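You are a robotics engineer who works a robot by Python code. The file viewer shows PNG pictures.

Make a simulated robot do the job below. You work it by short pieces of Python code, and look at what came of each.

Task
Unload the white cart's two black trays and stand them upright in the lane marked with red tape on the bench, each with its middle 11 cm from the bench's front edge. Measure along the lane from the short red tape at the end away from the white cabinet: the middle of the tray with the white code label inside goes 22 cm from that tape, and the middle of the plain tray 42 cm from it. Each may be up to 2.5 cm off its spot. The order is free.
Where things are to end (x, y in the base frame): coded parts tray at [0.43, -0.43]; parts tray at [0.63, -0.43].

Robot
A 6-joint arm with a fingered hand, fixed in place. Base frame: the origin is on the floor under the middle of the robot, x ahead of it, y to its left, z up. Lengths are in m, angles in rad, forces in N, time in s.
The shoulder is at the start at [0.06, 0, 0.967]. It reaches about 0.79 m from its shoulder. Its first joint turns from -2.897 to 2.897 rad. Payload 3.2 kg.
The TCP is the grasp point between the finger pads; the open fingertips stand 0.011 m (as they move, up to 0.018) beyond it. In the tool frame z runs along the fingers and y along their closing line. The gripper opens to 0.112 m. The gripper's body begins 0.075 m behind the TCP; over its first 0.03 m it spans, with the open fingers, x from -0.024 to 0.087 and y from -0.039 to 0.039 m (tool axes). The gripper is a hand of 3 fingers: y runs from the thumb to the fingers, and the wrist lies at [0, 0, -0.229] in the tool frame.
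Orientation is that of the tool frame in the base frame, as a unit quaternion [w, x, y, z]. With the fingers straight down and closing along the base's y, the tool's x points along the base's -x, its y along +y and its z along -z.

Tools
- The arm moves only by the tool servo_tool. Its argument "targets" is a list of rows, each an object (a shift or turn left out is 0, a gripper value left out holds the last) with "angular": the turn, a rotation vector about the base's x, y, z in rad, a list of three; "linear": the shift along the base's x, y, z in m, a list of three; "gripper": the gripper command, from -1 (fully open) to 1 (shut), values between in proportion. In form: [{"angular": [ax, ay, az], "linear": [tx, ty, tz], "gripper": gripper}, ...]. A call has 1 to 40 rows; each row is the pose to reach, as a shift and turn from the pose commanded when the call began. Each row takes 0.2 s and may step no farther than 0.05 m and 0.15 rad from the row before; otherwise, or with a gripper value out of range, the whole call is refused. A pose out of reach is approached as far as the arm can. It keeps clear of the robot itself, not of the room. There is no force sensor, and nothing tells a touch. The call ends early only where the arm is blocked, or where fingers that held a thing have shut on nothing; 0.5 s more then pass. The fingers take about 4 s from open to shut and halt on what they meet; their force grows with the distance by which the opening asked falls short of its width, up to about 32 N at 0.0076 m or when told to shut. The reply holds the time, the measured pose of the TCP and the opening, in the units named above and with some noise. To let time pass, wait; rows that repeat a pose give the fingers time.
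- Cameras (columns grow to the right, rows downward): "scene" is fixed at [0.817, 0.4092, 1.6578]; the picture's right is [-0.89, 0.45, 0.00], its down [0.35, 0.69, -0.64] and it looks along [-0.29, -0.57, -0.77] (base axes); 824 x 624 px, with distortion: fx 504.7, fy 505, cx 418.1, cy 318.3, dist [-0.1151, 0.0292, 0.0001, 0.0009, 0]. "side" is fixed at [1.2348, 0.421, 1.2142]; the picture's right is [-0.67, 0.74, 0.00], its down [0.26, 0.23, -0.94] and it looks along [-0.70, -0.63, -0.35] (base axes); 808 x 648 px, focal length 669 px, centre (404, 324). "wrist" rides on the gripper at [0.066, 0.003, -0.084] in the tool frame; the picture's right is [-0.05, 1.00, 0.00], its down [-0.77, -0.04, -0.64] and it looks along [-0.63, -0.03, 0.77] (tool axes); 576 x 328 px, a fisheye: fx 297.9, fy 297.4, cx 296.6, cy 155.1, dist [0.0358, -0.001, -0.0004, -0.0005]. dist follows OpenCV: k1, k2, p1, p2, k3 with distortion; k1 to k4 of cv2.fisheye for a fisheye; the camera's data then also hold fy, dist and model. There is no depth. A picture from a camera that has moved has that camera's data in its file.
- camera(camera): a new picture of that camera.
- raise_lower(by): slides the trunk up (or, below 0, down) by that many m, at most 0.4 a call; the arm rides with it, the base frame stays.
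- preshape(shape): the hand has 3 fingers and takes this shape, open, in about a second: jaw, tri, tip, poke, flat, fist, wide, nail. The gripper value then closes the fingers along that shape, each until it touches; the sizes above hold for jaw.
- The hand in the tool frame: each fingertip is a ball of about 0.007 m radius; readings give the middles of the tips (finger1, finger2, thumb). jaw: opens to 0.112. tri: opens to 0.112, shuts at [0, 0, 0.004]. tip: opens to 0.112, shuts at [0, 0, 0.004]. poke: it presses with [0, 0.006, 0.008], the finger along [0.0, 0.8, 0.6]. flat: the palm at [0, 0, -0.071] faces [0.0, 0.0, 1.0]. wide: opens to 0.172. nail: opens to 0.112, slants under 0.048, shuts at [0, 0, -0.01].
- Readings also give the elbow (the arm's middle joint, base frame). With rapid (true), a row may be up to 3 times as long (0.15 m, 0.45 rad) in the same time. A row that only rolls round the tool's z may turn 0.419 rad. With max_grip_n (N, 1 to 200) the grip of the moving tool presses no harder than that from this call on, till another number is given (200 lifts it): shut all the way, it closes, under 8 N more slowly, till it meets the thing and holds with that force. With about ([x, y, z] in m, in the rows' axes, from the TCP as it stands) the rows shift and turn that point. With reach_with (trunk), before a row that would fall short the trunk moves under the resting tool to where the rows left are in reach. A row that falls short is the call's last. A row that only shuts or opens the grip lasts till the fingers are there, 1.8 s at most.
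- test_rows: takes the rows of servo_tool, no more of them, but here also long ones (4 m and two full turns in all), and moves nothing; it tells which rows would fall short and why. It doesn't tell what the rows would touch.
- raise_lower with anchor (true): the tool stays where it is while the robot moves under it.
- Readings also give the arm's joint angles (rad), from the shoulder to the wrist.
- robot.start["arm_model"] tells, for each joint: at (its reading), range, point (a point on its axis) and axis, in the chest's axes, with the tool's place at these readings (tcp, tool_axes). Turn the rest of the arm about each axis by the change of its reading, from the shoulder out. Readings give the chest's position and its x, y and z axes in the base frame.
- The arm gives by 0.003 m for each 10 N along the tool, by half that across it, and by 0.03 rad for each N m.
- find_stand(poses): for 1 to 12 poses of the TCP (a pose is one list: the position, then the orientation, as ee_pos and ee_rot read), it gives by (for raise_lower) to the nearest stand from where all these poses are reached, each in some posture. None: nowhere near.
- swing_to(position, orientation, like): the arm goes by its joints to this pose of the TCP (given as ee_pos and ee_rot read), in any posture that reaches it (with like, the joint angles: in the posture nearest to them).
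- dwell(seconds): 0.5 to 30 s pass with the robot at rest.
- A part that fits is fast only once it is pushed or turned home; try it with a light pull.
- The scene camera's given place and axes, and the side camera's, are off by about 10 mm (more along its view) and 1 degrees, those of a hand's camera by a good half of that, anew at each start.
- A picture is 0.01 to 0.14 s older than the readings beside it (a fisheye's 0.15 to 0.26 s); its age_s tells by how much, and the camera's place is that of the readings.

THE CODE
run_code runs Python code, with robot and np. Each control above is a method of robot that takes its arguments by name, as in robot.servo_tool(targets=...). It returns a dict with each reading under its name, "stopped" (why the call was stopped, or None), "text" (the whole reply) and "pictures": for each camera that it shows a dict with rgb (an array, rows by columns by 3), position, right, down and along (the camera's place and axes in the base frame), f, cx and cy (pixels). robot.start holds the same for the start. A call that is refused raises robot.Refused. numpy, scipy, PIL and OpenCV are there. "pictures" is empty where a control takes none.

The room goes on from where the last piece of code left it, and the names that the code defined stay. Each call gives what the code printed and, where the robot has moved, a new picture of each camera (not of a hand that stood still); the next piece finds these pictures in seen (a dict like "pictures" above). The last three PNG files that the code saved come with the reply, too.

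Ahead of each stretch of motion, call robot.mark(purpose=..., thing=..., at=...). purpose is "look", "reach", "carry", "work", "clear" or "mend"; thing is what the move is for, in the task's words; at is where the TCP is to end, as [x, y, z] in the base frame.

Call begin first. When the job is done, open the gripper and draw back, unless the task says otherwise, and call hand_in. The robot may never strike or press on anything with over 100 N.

Request:
begin()

```text
The code runs in /workdir/runs/start0.
t: 0.0
ee_pos: [0.3888, 0.1184, 1.1551]
ee_rot: [0.002, 0.001, 1.0, 0.002]
width: 0.1119
shape: jaw
fingertips: [[0.0099, 0.0625, 0.0046], [-0.0101, 0.062, 0.0047], [0.0001, -0.0629, 0.0037]]
joint angles: [-0.342, 0.337, 0.0, 0.768, -1.208, 2.768, -2.436]
elbow: [0.1837, 0.0422, 1.2327]
trunk travel left (down, up): [-0.45, 0.14]
chest position: [-0.001, 0.0001, 0.967]
chest axes: [[1.0, 0.0, 0.0], [0.0, 1.0, -0.0001], [0.0, 0.0001, 1.0]]
at 0 s; pictures: scene, wrist, side
```

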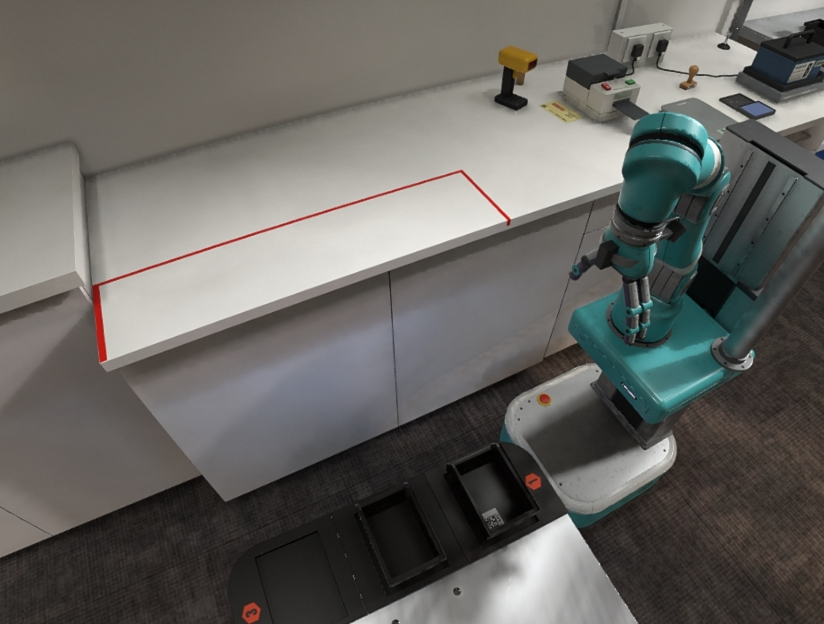

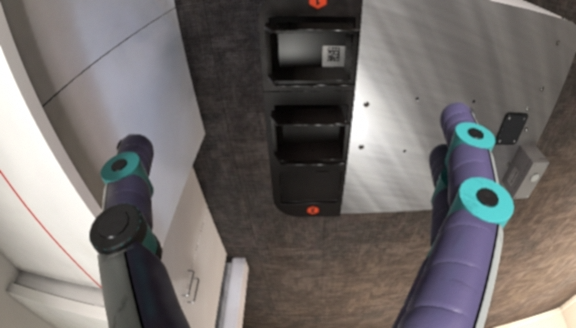

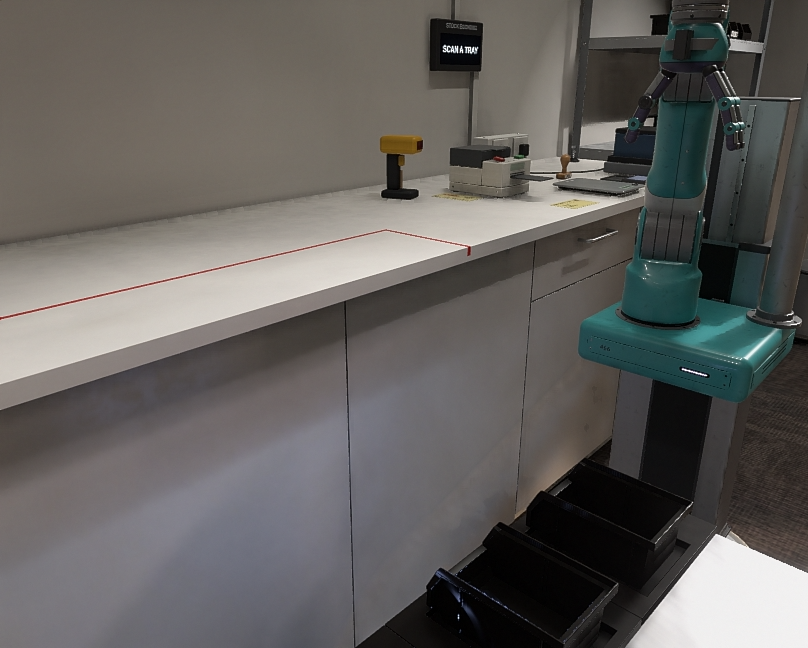

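```python
import cv2, json
from PIL import Image
st=robot.start
for k,v in st.items():
    if k not in('pictures','text'): print(k,v)
for n,p in st['pictures'].items():
    print(n,{k:v for k,v in p.items() if k!='rgb'})
def crop(p,box,name,s=4,g=1.0):
    im=p['rgb'] if isinstance(p,dict) else p
    x0,y0,x1,y1=box
    c=im[y0:y1,x0:x1].astype(float)/255
    c=(np.clip(c,0,1)**g*255).astype(np.uint8)
    c=cv2.resize(c,None,fx=s,fy=s,interpolation=cv2.INTER_CUBIC)
    Image.fromarray(c).save(name)
P0=st['pictures']
crop(P0['scene'],(330,420,570,610),'a.png',5,0.5)
crop(P0['side'],(410,440,720,648),'b.png',4,0.45)
crop(P0['wrist'],(240,0,400,220),'c.png',5,0.6)
```

```text
stopped None
t 0.0
ee_pos [0.3888, 0.1184, 1.1551]
ee_rot [0.002, 0.001, 1.0, 0.002]
width 0.1119
shape jaw
fingertips [[0.0099, 0.0625, 0.0046], [-0.0101, 0.062, 0.0047], [0.0001, -0.0629, 0.0037]]
joint angles [-0.342, 0.337, 0.0, 0.768, -1.208, 2.768, -2.436]
elbow [0.1837, 0.0422, 1.2327]
trunk travel left (down, up) [-0.45, 0.14]
chest position [-0.001, 0.0001, 0.967]
chest axes [[1.0, 0.0, 0.0], [0.0, 1.0, -0.0001], [0.0, 0.0001, 1.0]]
arm_model {'at': [-0.34156, 0.33685, 0.0, 0.76707, -1.20724, 2.76844, -2.43613], 'range': [[-2.86234, 2.86234], [-1.46608, 2.05949], [0.0, 0.0], [0.03491, 2.56563], [-2.86234, 2.86234], [-2.86234, 2.86234], [-3.00197, 3.00197]], 'point': [[0.06, -0.0001, -0.1522], [0.06, -0.0001, 0.0001], [0.0877, 0.0097, 0.0838], [0.1823, 0.0433, 0.268], [0.2382, 0.0632, 0.3359], [0.3877, 0.1163, 0.4159], [0.3878, 0.1166, 0.3459]], 'axis': [[0.0, 0.0001, -1.0], [-0.3349, 0.9423, 0.0001], [0.0, 0.0, 0.0], [-0.3349, 0.9423, 0.0001], [0.8414, 0.299, 0.4501], [0.661, 0.5617, -0.4976], [0.0013, 0.003, -1.0]], 'slides': [False, False, False, False, False, False, False], 'tcp': [0.388,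 0.117, 0.1871], 'tool_axes': [[-1.0, 0.0018, -0.0013], [0.0018, 1.0, 0.003], [0.0013, 0.003, -1.0]]}
scene {'position': array([0.817 , 0.4092, 1.6578]), 'right': array([-0.8922,  0.4516,  0.    ]), 'down': array([ 0.3482,  0.6879, -0.6368]), 'along': array([-0.2876, -0.5682, -0.771 ]), 'f': 504.7, 'cx': 418.1, 'cy': 318.3, 'fy': 505.0, 'dist': array([-1.151e-01,  2.920e-02,  1.000e-04,  9.000e-04,  0.000e+00]), 'model': 'radial', 'age_s': 0.02}
wrist {'position': array([0.3213, 0.1201, 1.2388]), 'right': array([0.0482, 0.9988, 0.0024]), 'down': array([ 0.7707, -0.0387,  0.636 ]), 'along': array([ 0.6354, -0.0288, -0.7716]), 'f': 297.9, 'cx': 296.6, 'cy': 155.1, 'fy': 297.4, 'dist': array([ 0.0358, -0.001 , -0.0004, -0.0005]), 'model': 'fisheye', 'age_s': 0.213}
side {'position': array([1.2348, 0.421 , 1.2142]), 'right': array([-0.6672,  0.7449,  0.    ]), 'down': array([ 0.258 ,  0.2311, -0.9381]), 'along': array([-0.6988, -0.6259, -0.3463]), 'f': 668.8, 'cx': 404.0, 'cy': 324.0, 'age_s': 0.048}
at 0 s; pictures: a.png, b.png, c.png
```

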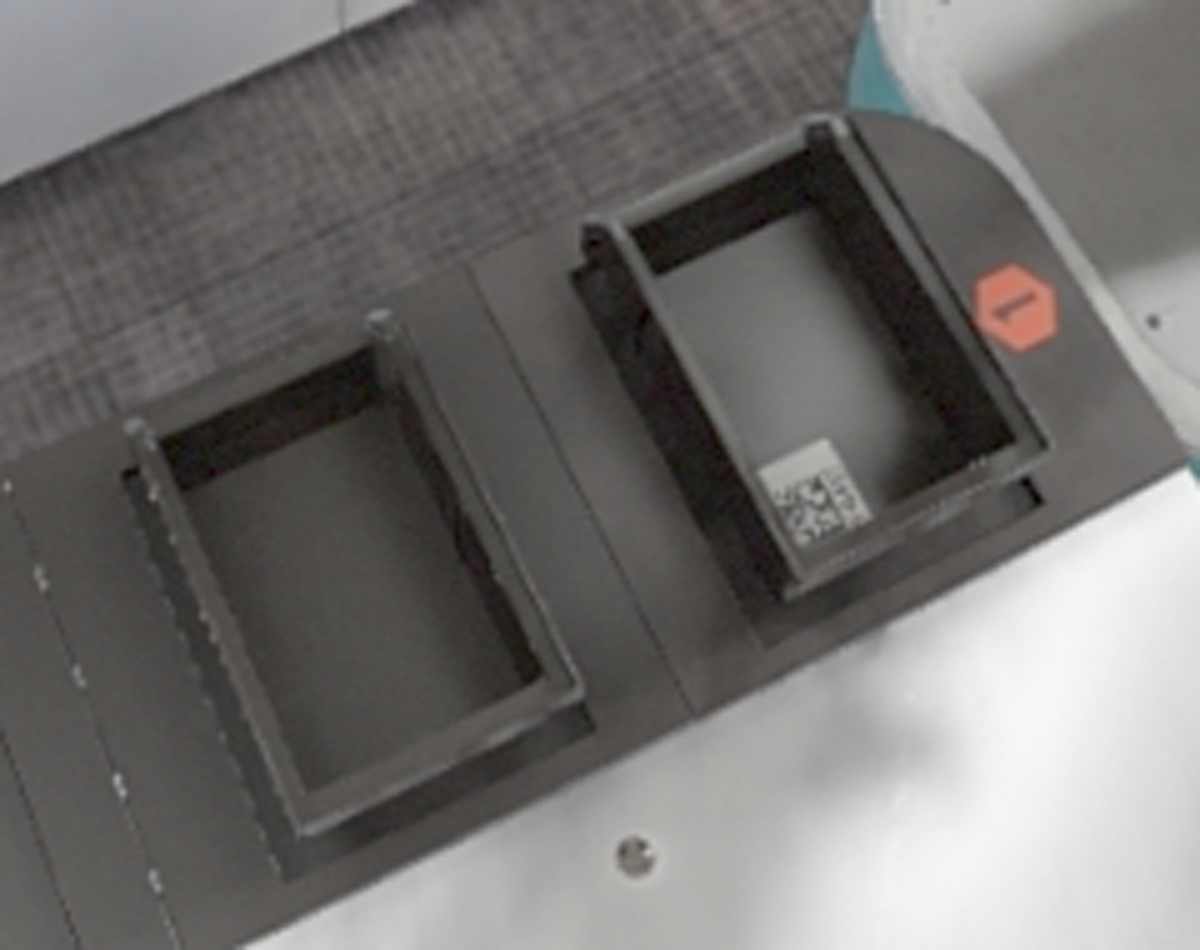

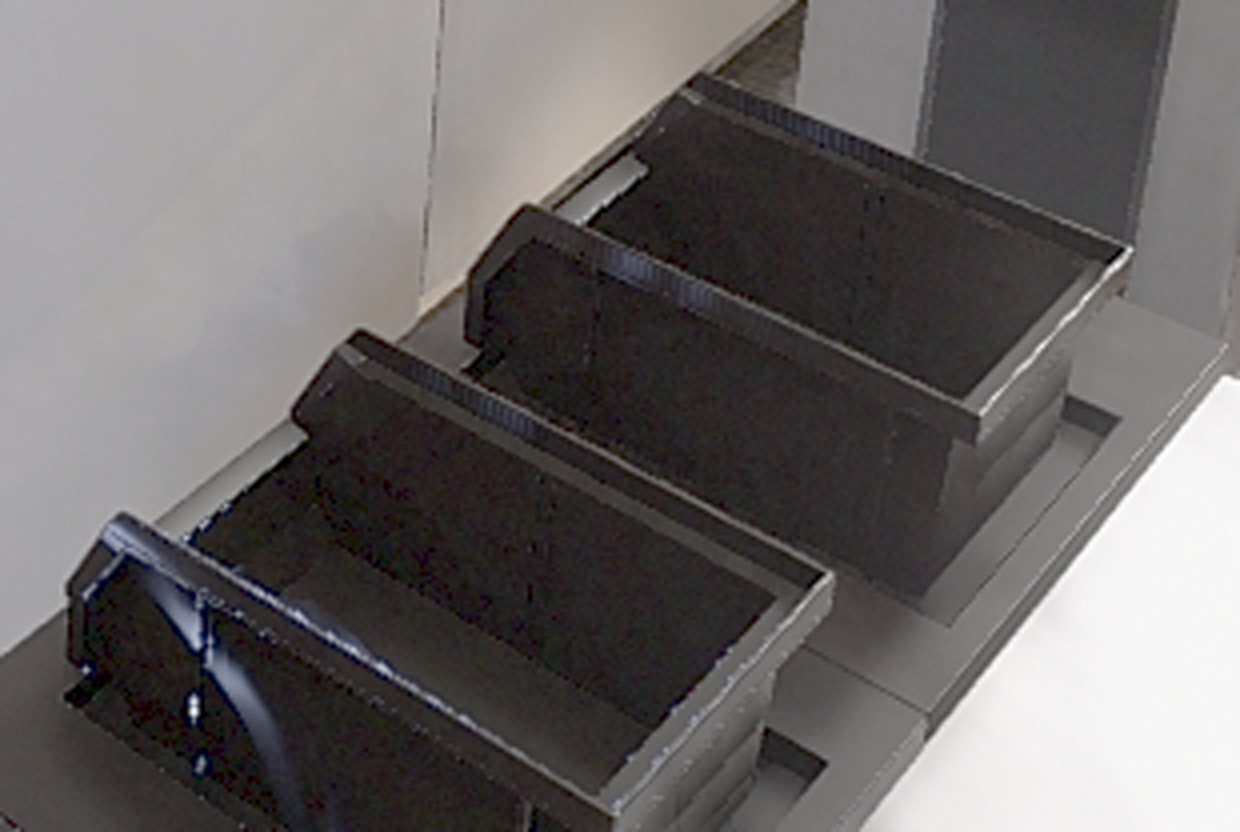

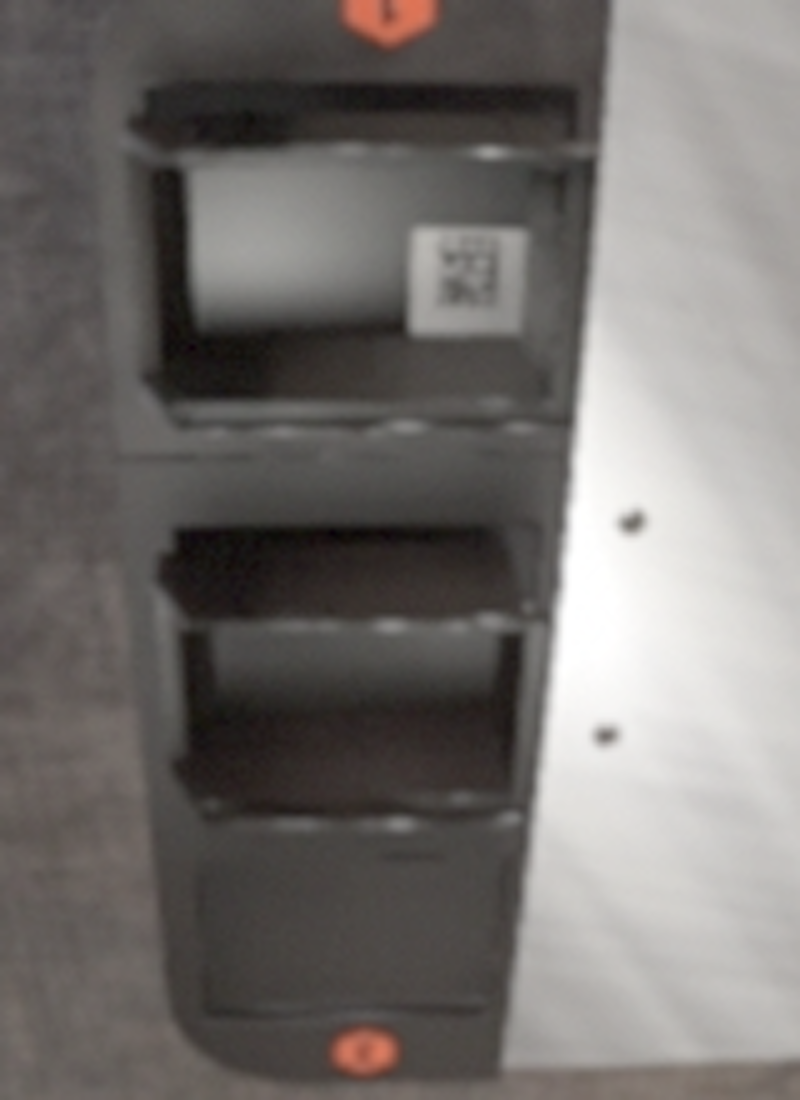

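```python
from scipy.spatial.transform import Rotation as R
from scipy.optimize import least_squares
def Kof(p): return np.array([[p['f'],0,p['cx']],[0,p.get('fy',p['f']),p['cy']],[0,0,1.]])
def Rof(p): return np.array([p['right'],p['down'],p['along']],float)
def ray(p,uv):
    uv=np.array(uv,float).reshape(1,1,2);K=Kof(p)
    if p.get('model')=='fisheye': n=cv2.fisheye.undistortPoints(uv,K,np.array(p['dist'],float)).ravel()
    elif 'dist' in p: n=cv2.undistortPointsIter(uv,K,np.array(p['dist'],float),None,None,(3,100,1e-9)).ravel()
    else: n=np.array([(uv.ravel()[0]-K[0,2])/K[0,0],(uv.ravel()[1]-K[1,2])/K[1,1]])
    d=Rof(p).T@np.array([n[0],n[1],1]);return d/np.linalg.norm(d)
def proj(p,X):
    X=np.array(X,float).reshape(-1,3);c=(X-p['position'])@Rof(p).T;K=Kof(p)
    if p.get('model')=='fisheye':
        r=np.hypot(c[:,0],c[:,1]);th=np.arctan2(r,c[:,2]);k=p['dist']
        td=th*(1+k[0]*th**2+k[1]*th**4+k[2]*th**6+k[3]*th**8)
        s=td/np.maximum(r,1e-12)
        return np.c_[K[0,0]*c[:,0]*s+K[0,2],K[1,1]*c[:,1]*s+K[1,2]]
    return cv2.projectPoints(c,np.zeros(3),np.zeros(3),K,np.array(p.get('dist',np.zeros(5)),float))[0].reshape(-1,2)
def tri(obs):
    A=np.zeros((3,3));b=np.zeros(3)
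    for p,uv in obs:
        d=ray(p,uv);M=np.eye(3)-np.outer(d,d);A+=M;b+=M@p['position']
    X=np.linalg.solve(A,b)
    return X,[np.round(proj(p,X)[0]-uv,1) for p,uv in obs]
def onz(p,uv,z):
    d=ray(p,uv);return p['position']+d*(z-p['position'][2])/d[2]
def avg(name,n=8):
    ims=[]
    for i in range(n):
        r=robot.camera(camera=name);p=r['pictures'][name];ims.append(p['rgb'].astype(float))
    q=dict(p);q['rgb']=np.mean(ims,0);return q,r
A0={}
for n in ['scene','side','wrist']:
    A0[n],r=avg(n,6)
print(r['text'])
crop(A0['scene'],(430,140,560,250),'a.png',8,1)
crop(A0['side'],(360,210,490,280),'b.png',8,1)
crop(A0['scene'],(60,260,190,390),'c.png',8,1)
```

```text
taken
at 0 s; pictures: a.png, b.png, c.png
```

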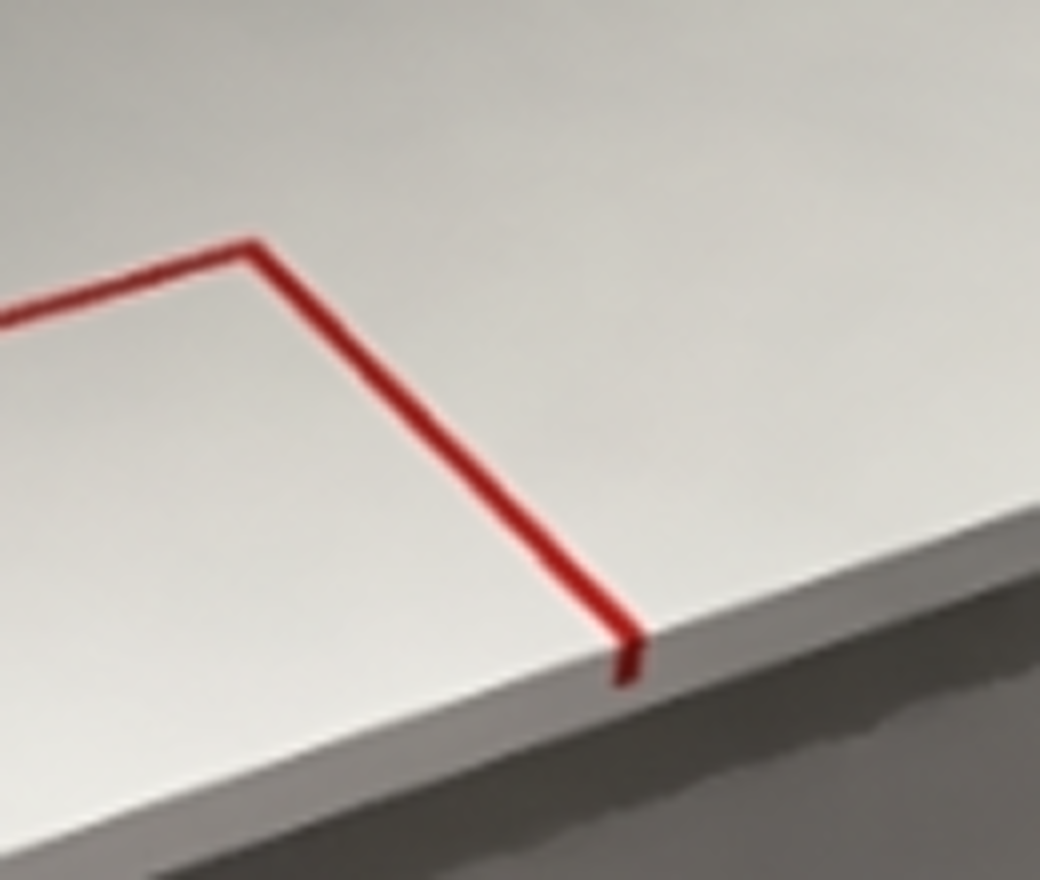

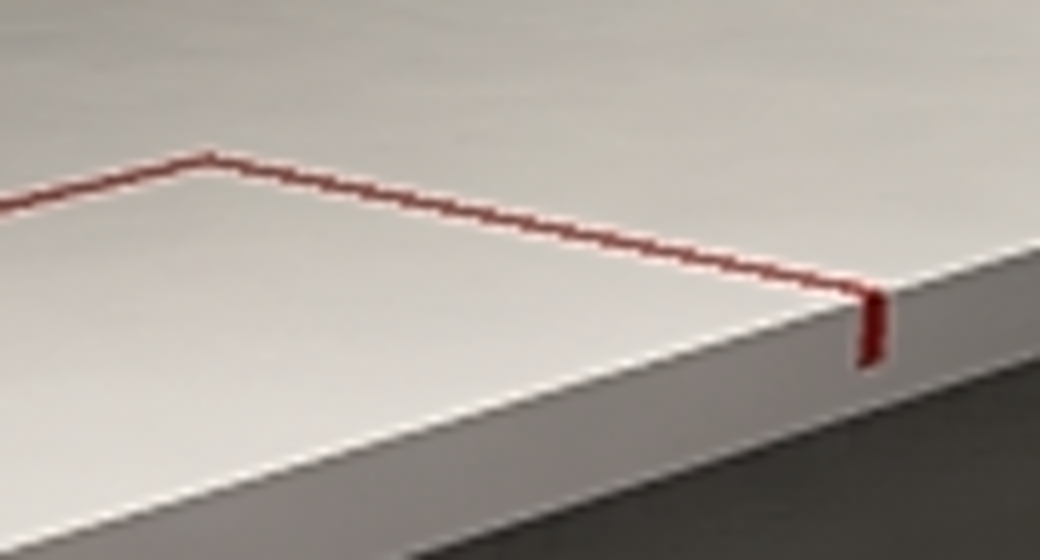

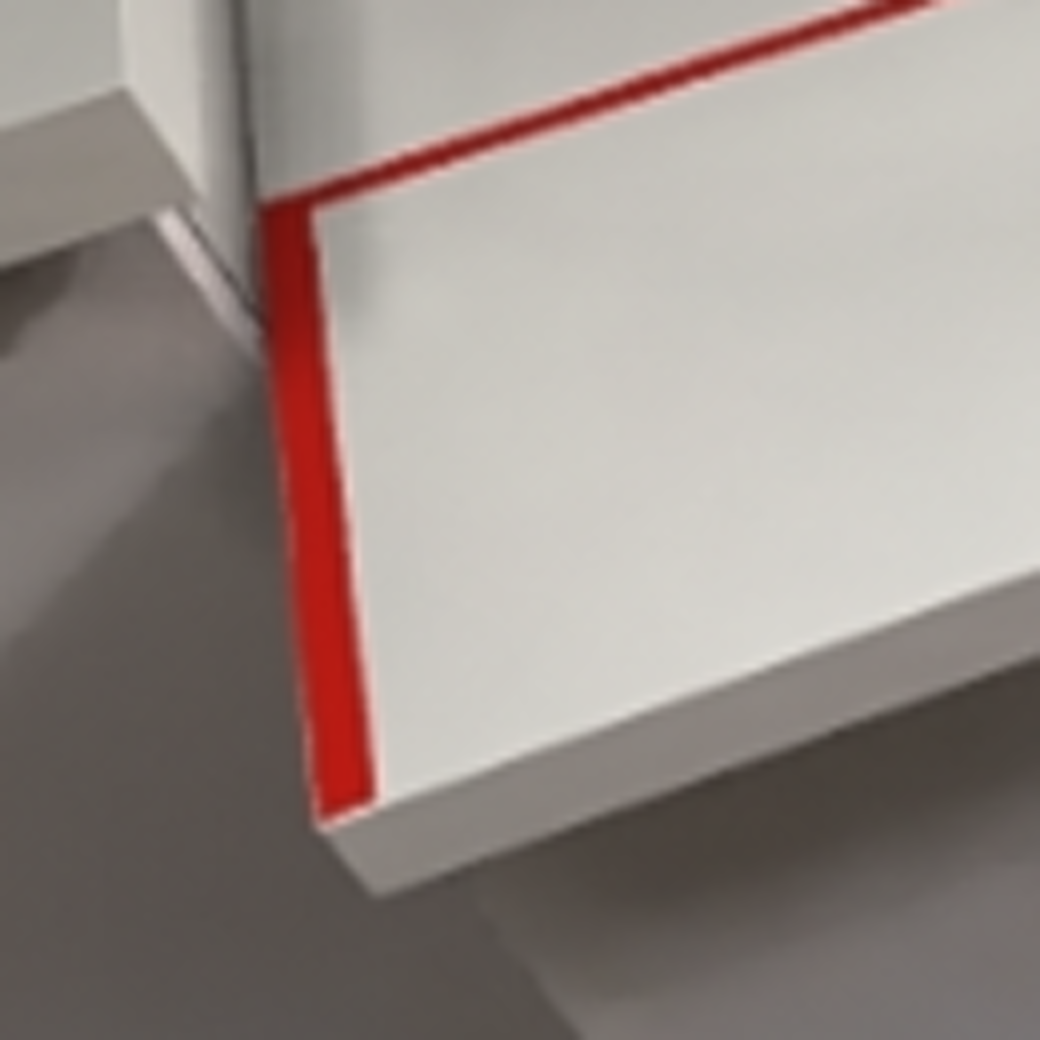

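```python
S,D,W=A0['scene'],A0['side'],A0['wrist']
def px(box,s,u,v): return np.array([box[0]+(u+.5)/s-.5,box[1]+(v+.5)/s-.5])
sc=lambda u,v:px((330,420),5,u,v); sd=lambda u,v:px((410,440),4,u,v); wr=lambda u,v:px((240,0),5,u,v)
pts={
'tape_back':[(S,px((430,140),8,250,248)),(D,px((360,210),8,208,158))],
'tape_front':[(S,px((430,140),8,634,638)),(D,px((360,210),8,875,292))],
'T1_rear_xlo':[(S,sc(1052,445)),(D,sd(1131,250)),(W,wr(598,150))],
'T1_rear_xhi':[(S,sc(790,594)),(D,sd(977,417)),(W,wr(565,430))],
'T2_rear_xlo':[(S,sc(583,693)),(D,sd(830,573)),(W,wr(548,622))],
'T2_rear_xhi':[(S,sc(303,833)),(D,sd(615,810)),(W,wr(522,822))],
'T1_front_xlo':[(S,sc(840,120)),(D,sd(701,73))],
'T1_front_xhi':[(S,sc(606,222)),(D,sd(527,205))],
'T2_front_xlo':[(S,sc(392,325)),(D,sd(360,329))],
'T2_front_xhi':[(S,sc(135,440)),(D,sd(118,515))],
'plate_corner':[(S,sc(1187,470)),(D,sd(1226,377))],
'bolt':[(S,sc(635,857)),(W,wr(631,521))],
'hex1':[(S,sc(1016,307)),(W,wr(390,3))],
'hex3':[(S,np.array([251,612.])),(W,wr(365,1051))],
}
for k,o in pts.items():
    X,e=tri(o);print(k,X.round(4),e)
crop(S,(550,190,720,370),'a.png',6,0.7)
crop(D,(600,0,780,170),'b.png',6,0.7)
crop(W,(0,0,576,328),'c.png',2,0.8)
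```

```text
tape_back [ 0.219  -0.5363  0.9105] [array([-1.3, -1. ]), array([1.7, 0.9])]
tape_front [ 0.2165 -0.3186  0.909 ] [array([-1.6, -1.3]), array([2.2, 1. ])]
T1_rear_xlo [0.4697 0.2252 0.716 ] [array([-1.5, -3.3]), array([5.5, 3. ]), array([-0.3,  0.7])]
T1_rear_xhi [0.5837 0.2222 0.7158] [array([-1.6, -6. ]), array([4.8, 5.7]), array([1.9, 1. ])]
T2_rear_xlo [0.6705 0.2193 0.7186] [array([-2.7, -5.3]), array([5.5, 4.6]), array([1.7, 0.1])]
T2_rear_xhi [0.7795 0.2161 0.7207] [array([-3.2, -6.2]), array([4.4, 4.9]), array([ 2.7, -0.3])]
T1_front_xlo [0.4743 0.0787 0.7233] [array([-1.7, -1.8]), array([3.5, 1.4])]
T1_front_xhi [0.5786 0.073  0.7205] [array([-1.7, -1.8]), array([3.6, 1.6])]
T2_front_xlo [0.6733 0.0742 0.7264] [array([-2. , -2.1]), array([4.3, 2. ])]
T2_front_xhi [0.7788 0.0699 0.7235] [array([-2.3, -2.3]), array([5.2, 2.6])]
plate_corner [0.4007 0.2441 0.6392] [array([-2.6, -3.1]), array([6.1, 2.4])]
bolt [0.67   0.2712 0.6326] [array([-1.5, -1.1]), array([ 1.2, -0.6])]
hex1 [0.4255 0.1597 0.6436] [array([-1.4, -0.9]), array([ 1.4, -0.8])]
hex3 [1.0245 0.1404 0.6488] [array([-1.4, -1.9]), array([ 1.2, -0.6])]
at 0 s; pictures: a.png, b.png, c.png
```

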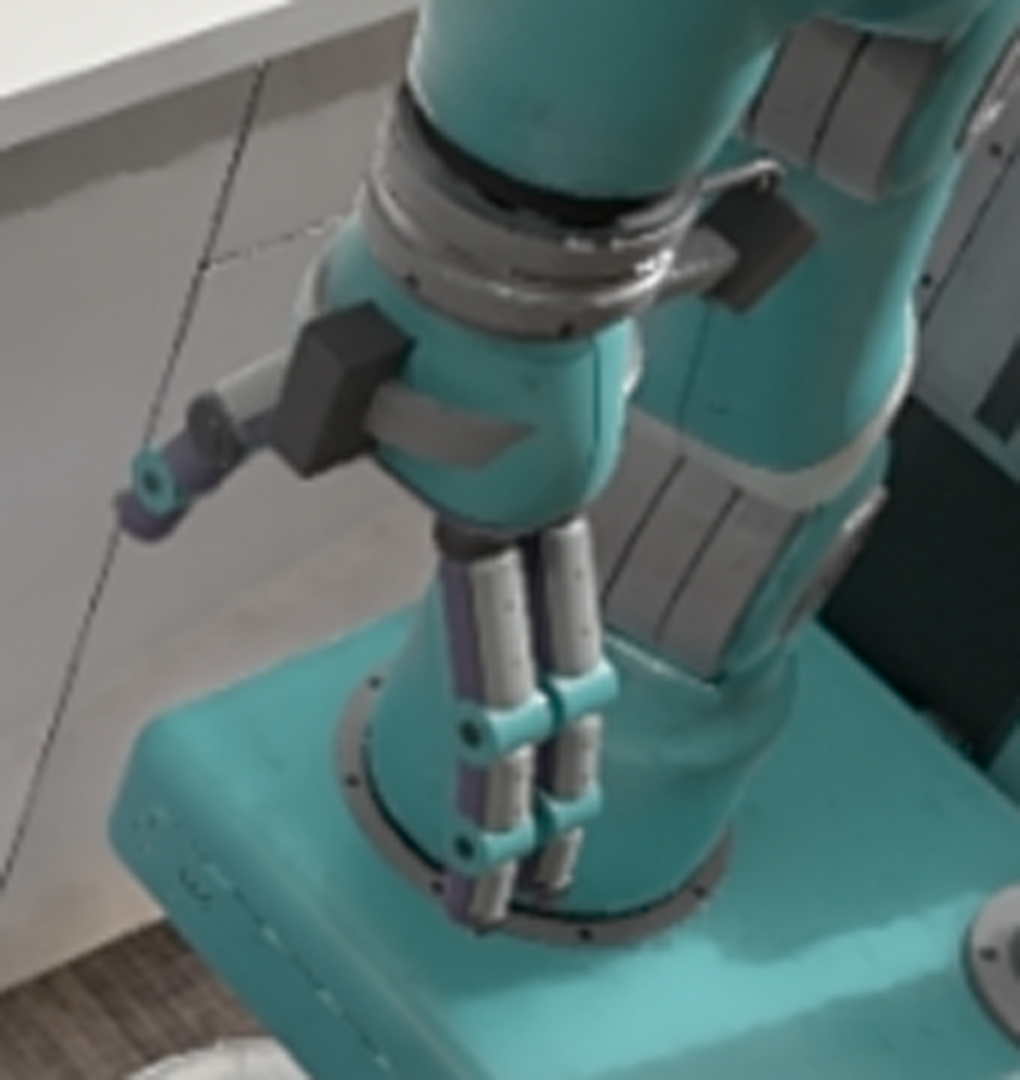

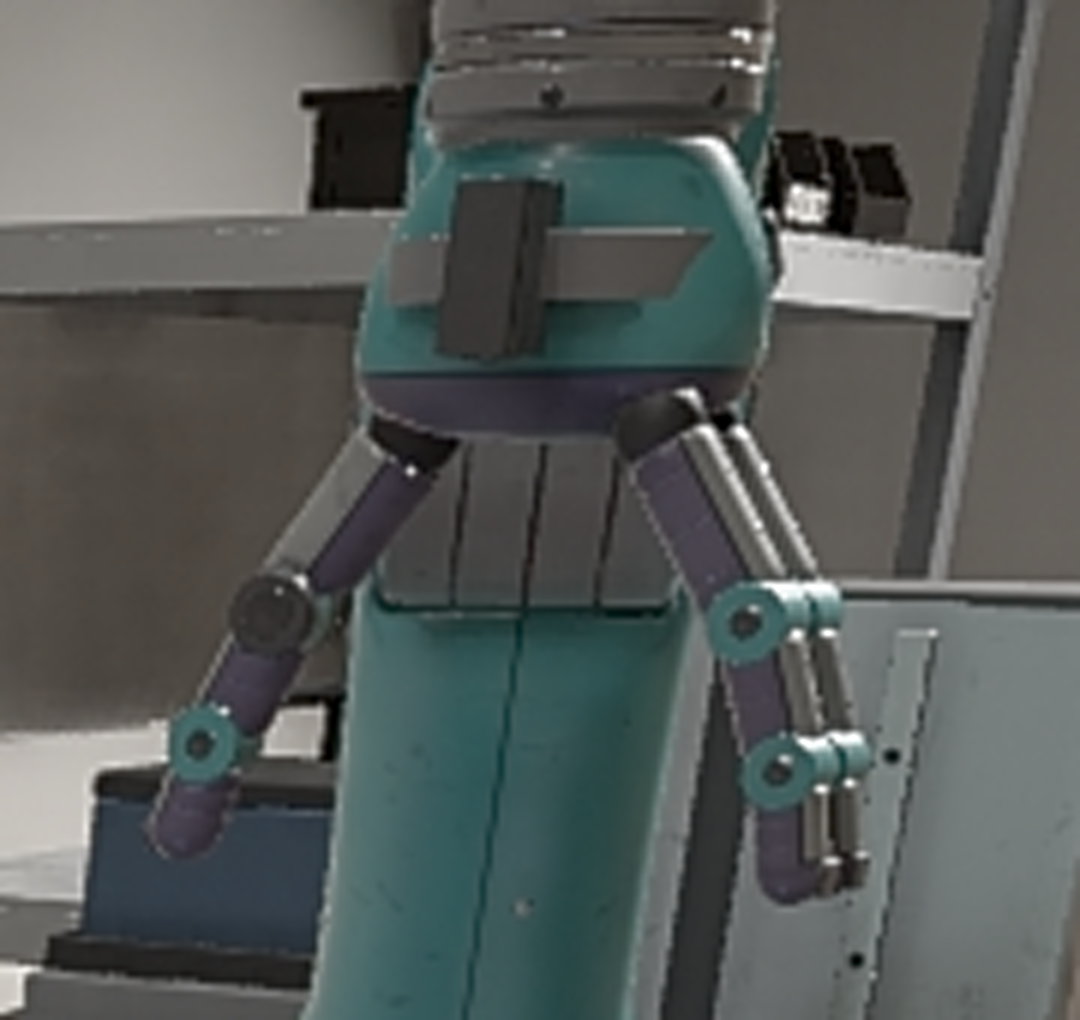

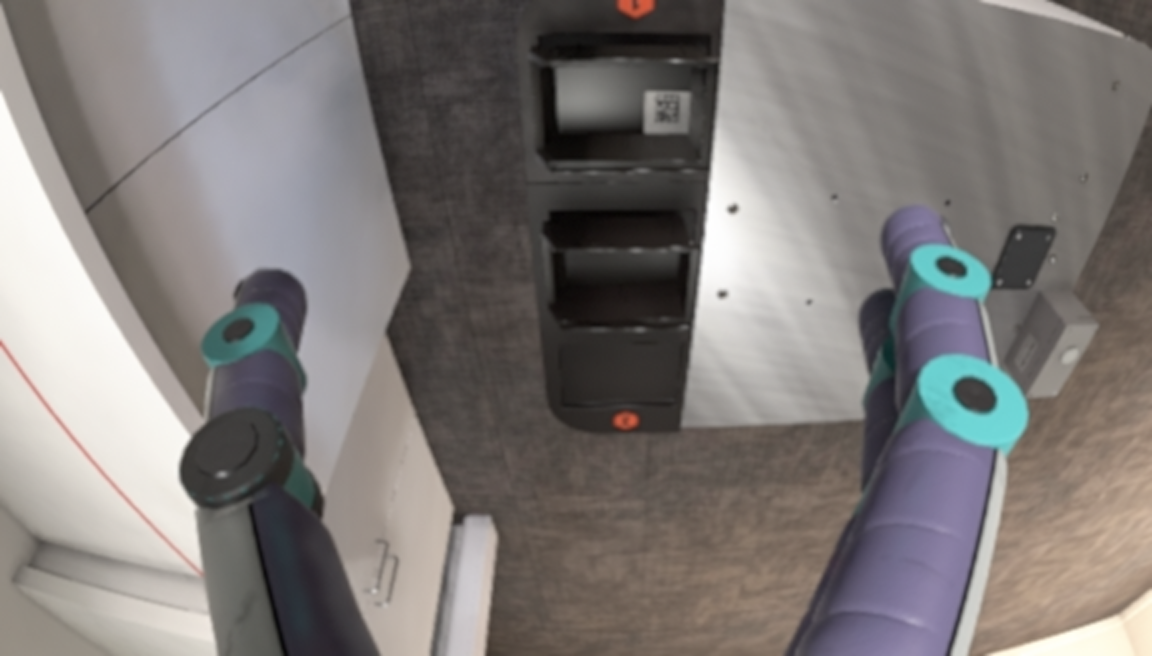

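```python
crop(D,(610,470,710,600),'a.png',9,0.4)
crop(D,(530,540,640,648),'b.png',9,0.4)
crop(D,(415,480,575,648),'c.png',7,0.4)
```

```text
at 0 s; pictures: a.png, b.png, c.png
```

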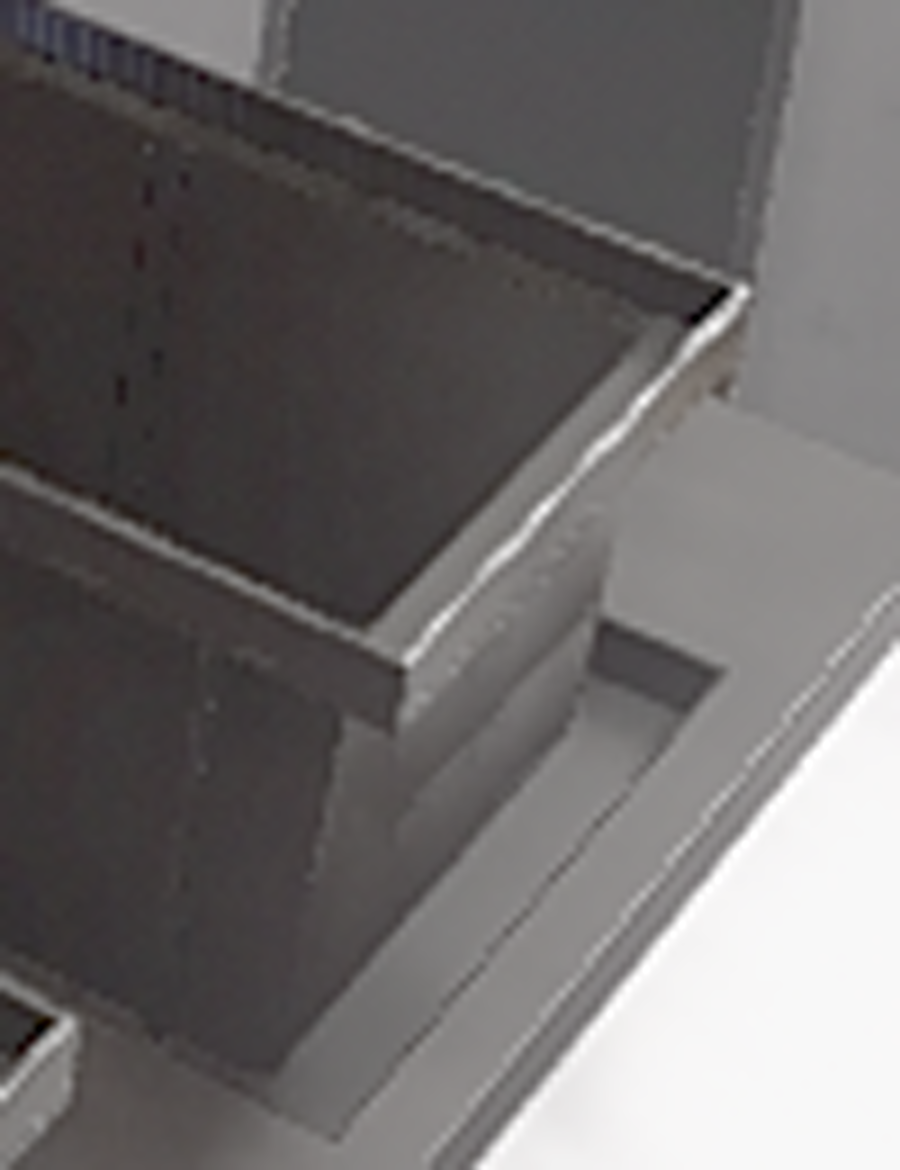

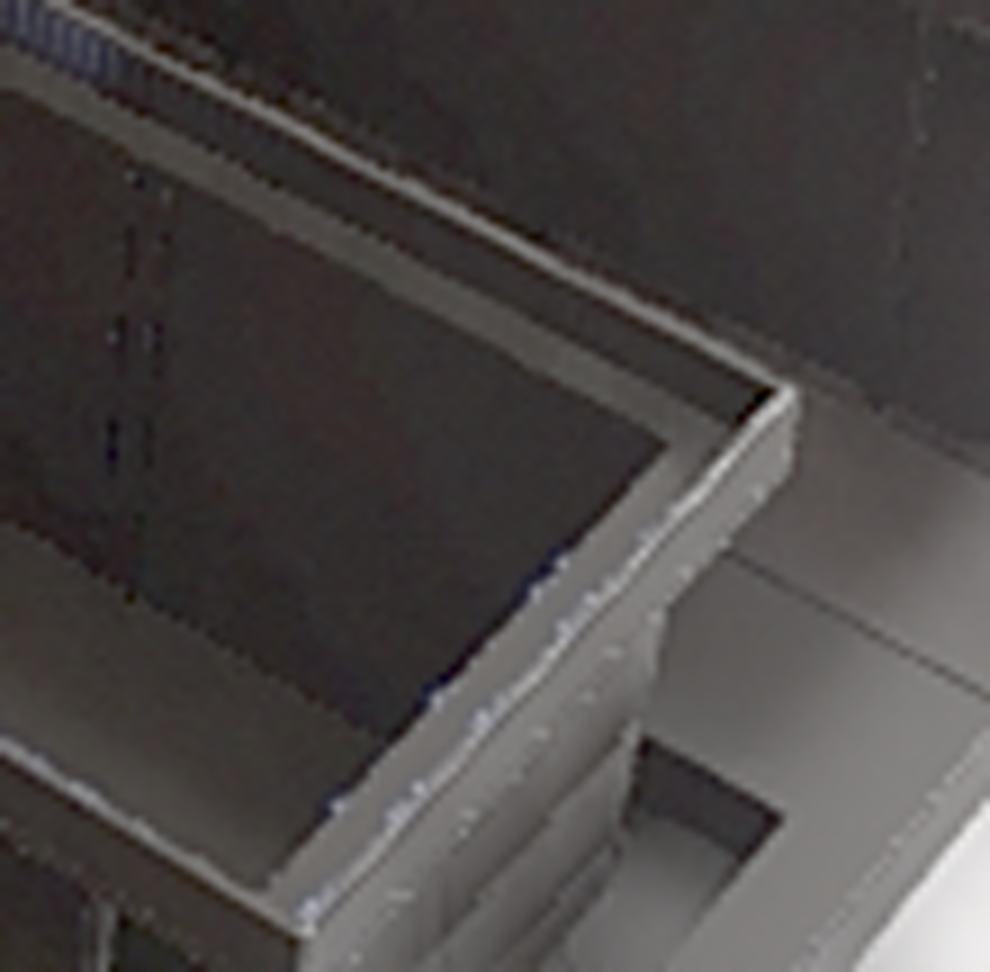

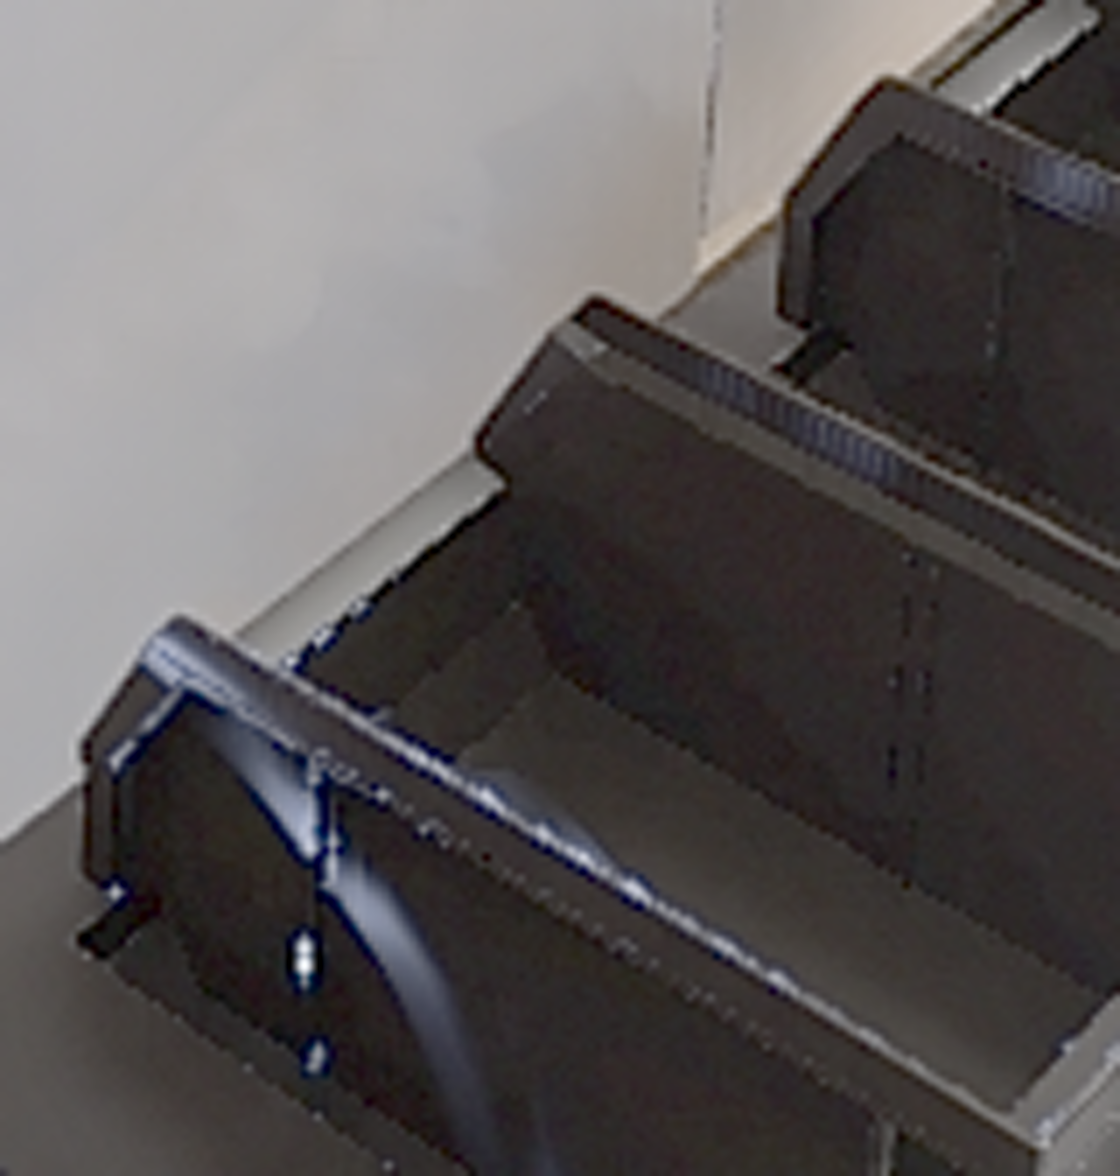

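```python
def Rq(q): return R.from_quat([q[1],q[2],q[3],q[0]])
def qR(r): q=r.as_quat();return [q[3],q[0],q[1],q[2]]
def tips(r): return np.array(r['ee_pos'])+Rq(r['ee_rot']).apply(np.array(r['fingertips']))
def over(p,box,name,s,g,points=(),lines=(),balls=()):
    x0,y0,x1,y1=box
    c=p['rgb'][y0:y1,x0:x1].astype(float)/255
    c=cv2.resize((np.clip(c,0,1)**g*255).astype(np.uint8),None,fx=s,fy=s,interpolation=cv2.INTER_CUBIC)
    T=lambda X:((proj(p,X)+.5-[x0,y0])*s-.5)
    for X in points: cv2.circle(c,tuple(int(round(a)) for a in T(X)[0]),3,(255,255,0),-1)
    for X in balls:
        rr=0.007*p['f']/np.linalg.norm(X-p['position'])*s
        cv2.circle(c,tuple(int(round(a)) for a in T(X)[0]),int(rr),(255,255,0),1)
    for a,b in lines:
        L=T(np.linspace(a,b,12));cv2.polylines(c,[np.round(L).astype(np.int32)],False,(0,255,0),1,cv2.LINE_AA)
    Image.fromarray(c).save(name)
tp=tips(st);print(tp)
over(S,(555,240,675,360),'a.png',9,0.7,balls=tp)
over(D,(615,90,760,165),'b.png',8,0.7,balls=tp)
over(W,(90,80,510,240),'c.png',3,0.7,balls=tp)
```

```text
[[0.37904302 0.18093764 1.15071076]
 [0.39904222 0.18039788 1.15068868]
 [0.38858952 0.05551561 1.15114781]]
at 0 s; pictures: a.png, b.png, c.png
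```

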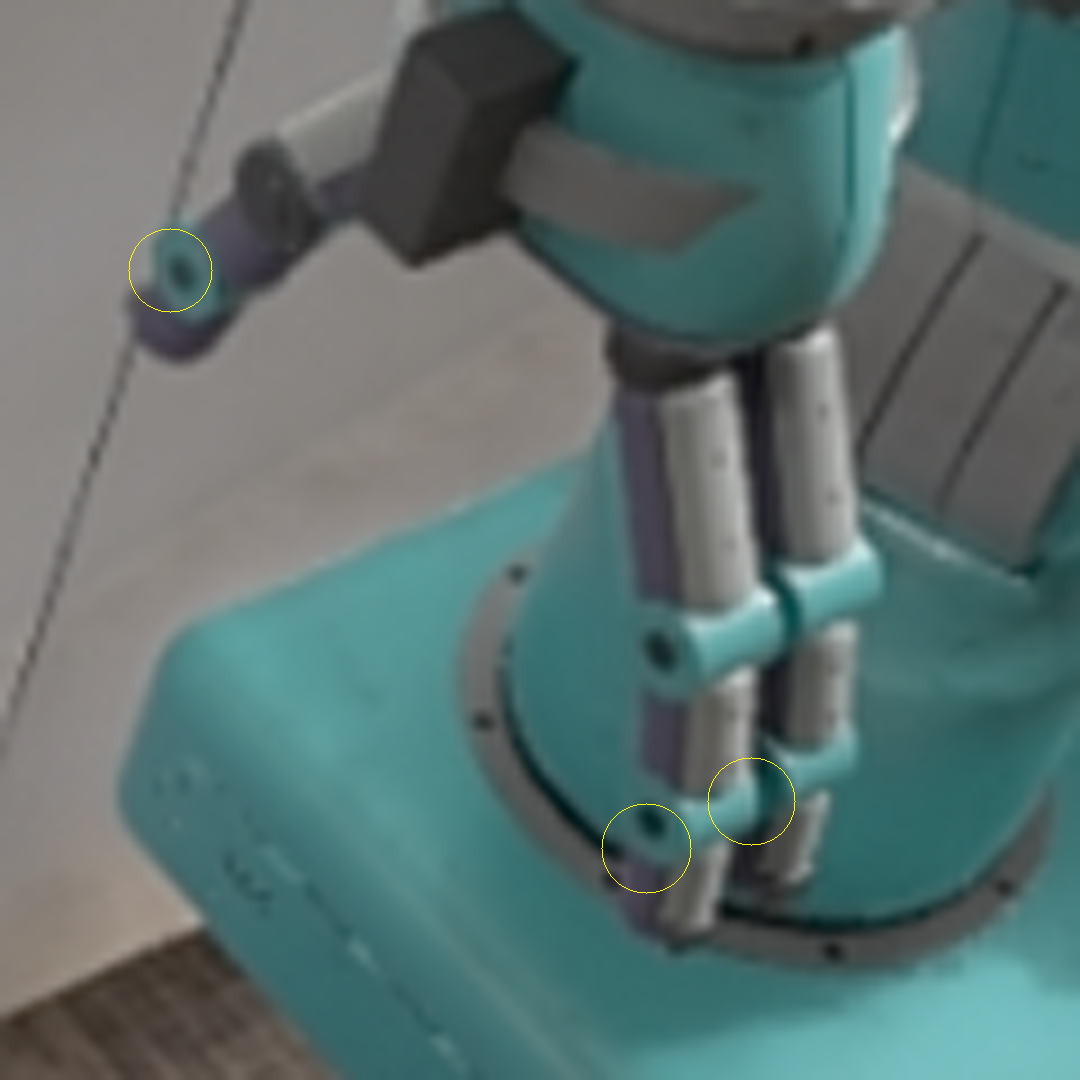

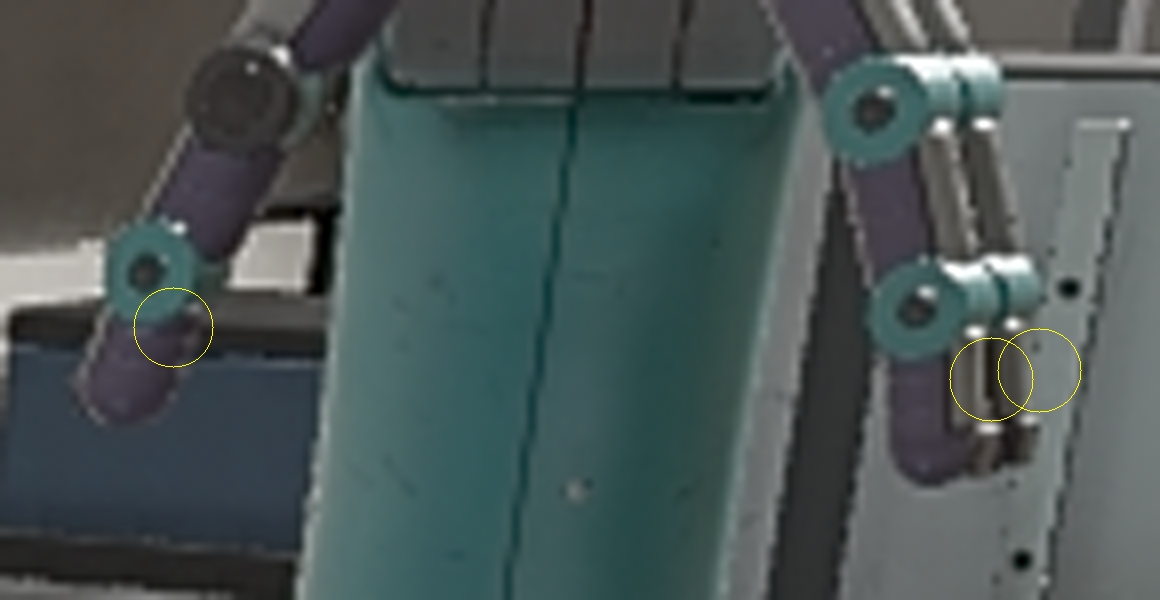

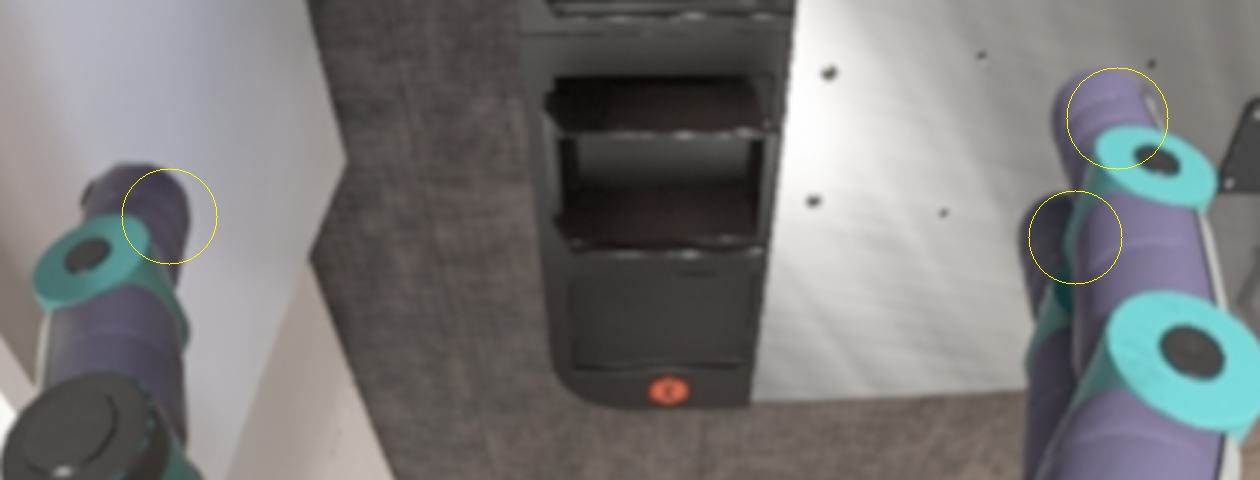

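```python
from scipy.ndimage import map_coordinates
def trace(p,a,b,kind,n=12,w=6):
    im=p['rgb'].astype(float);g=im.mean(2)
    f={'red':im[...,0]-im[...,1],'dark':-g,'edge':g}[kind]
    a=np.array(a,float);b=np.array(b,float);t=(b-a)/np.linalg.norm(b-a);nn=np.array([-t[1],t[0]]);out=[]
    s=np.arange(-w,w+.01,.25)
    for c in np.linspace(a,b,n):
        v=np.mean([map_coordinates(f,((c+k*t)[None]+s[:,None]*nn)[:,::-1].T,order=1) for k in(-2,-1,0,1,2)],0)
        if kind=='edge': v=np.abs(np.gradient(v))
        v=v-np.median(v);i=v.argmax();m=(np.abs(s-s[i])<2.1)&(v>0.4*v[i])
        out.append(c+nn*(s[m]*v[m]).sum()/v[m].sum())
    return np.array(out)
L={}
L['tape']=[('scene',S,trace(S,(110,282),(450,175),'red')),('side',D,trace(D,(8,316),(375,232),'red')),('wrist',W,trace(W,(5,180),(95,283),'red',8,10))]
L['edge']=[('scene',S,trace(S,(115,358),(500,223),'edge',12,4)),('side',D,trace(D,(8,383),(630,199),'edge',12,5))]
L['short']=[('scene',S,trace(S,(465,175),(505,215),'red',4)),('side',D,trace(D,(395,231),(460,245),'red',4))]
L['gap']=[('scene',S,trace(S,(390,280),(398,420),'dark',8,4)),('side',D,trace(D,(345,312),(354,635),'dark',8,4)),('wrist',W,trace(W,(50,100),(170,10),'dark',8,7))]
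L['gap2']=[('scene',S,trace(S,(590,212),(580,245),'dark',3,3)),('scene',S,trace(S,(566,292),(547,350),'dark',4,3)),('side',D,trace(D,(534,250),(517,505),'dark',8,4))]
for nm,p,fn in(('scene',S,'a.png'),('side',D,'b.png'),('wrist',W,'c.png')):
    im=cv2.resize(p['rgb'].astype(np.uint8),None,fx=2,fy=2,interpolation=cv2.INTER_CUBIC)
    for k,v in L.items():
        for n_,_,uv in v:
            if n_==nm:
                for u in uv: cv2.circle(im,tuple(np.round(u*2+.5).astype(int).tolist()),3,(0,255,0),1)
    Image.fromarray(im).save(fn)
```

```text
at 0 s; pictures: a.png, b.png, c.png
```

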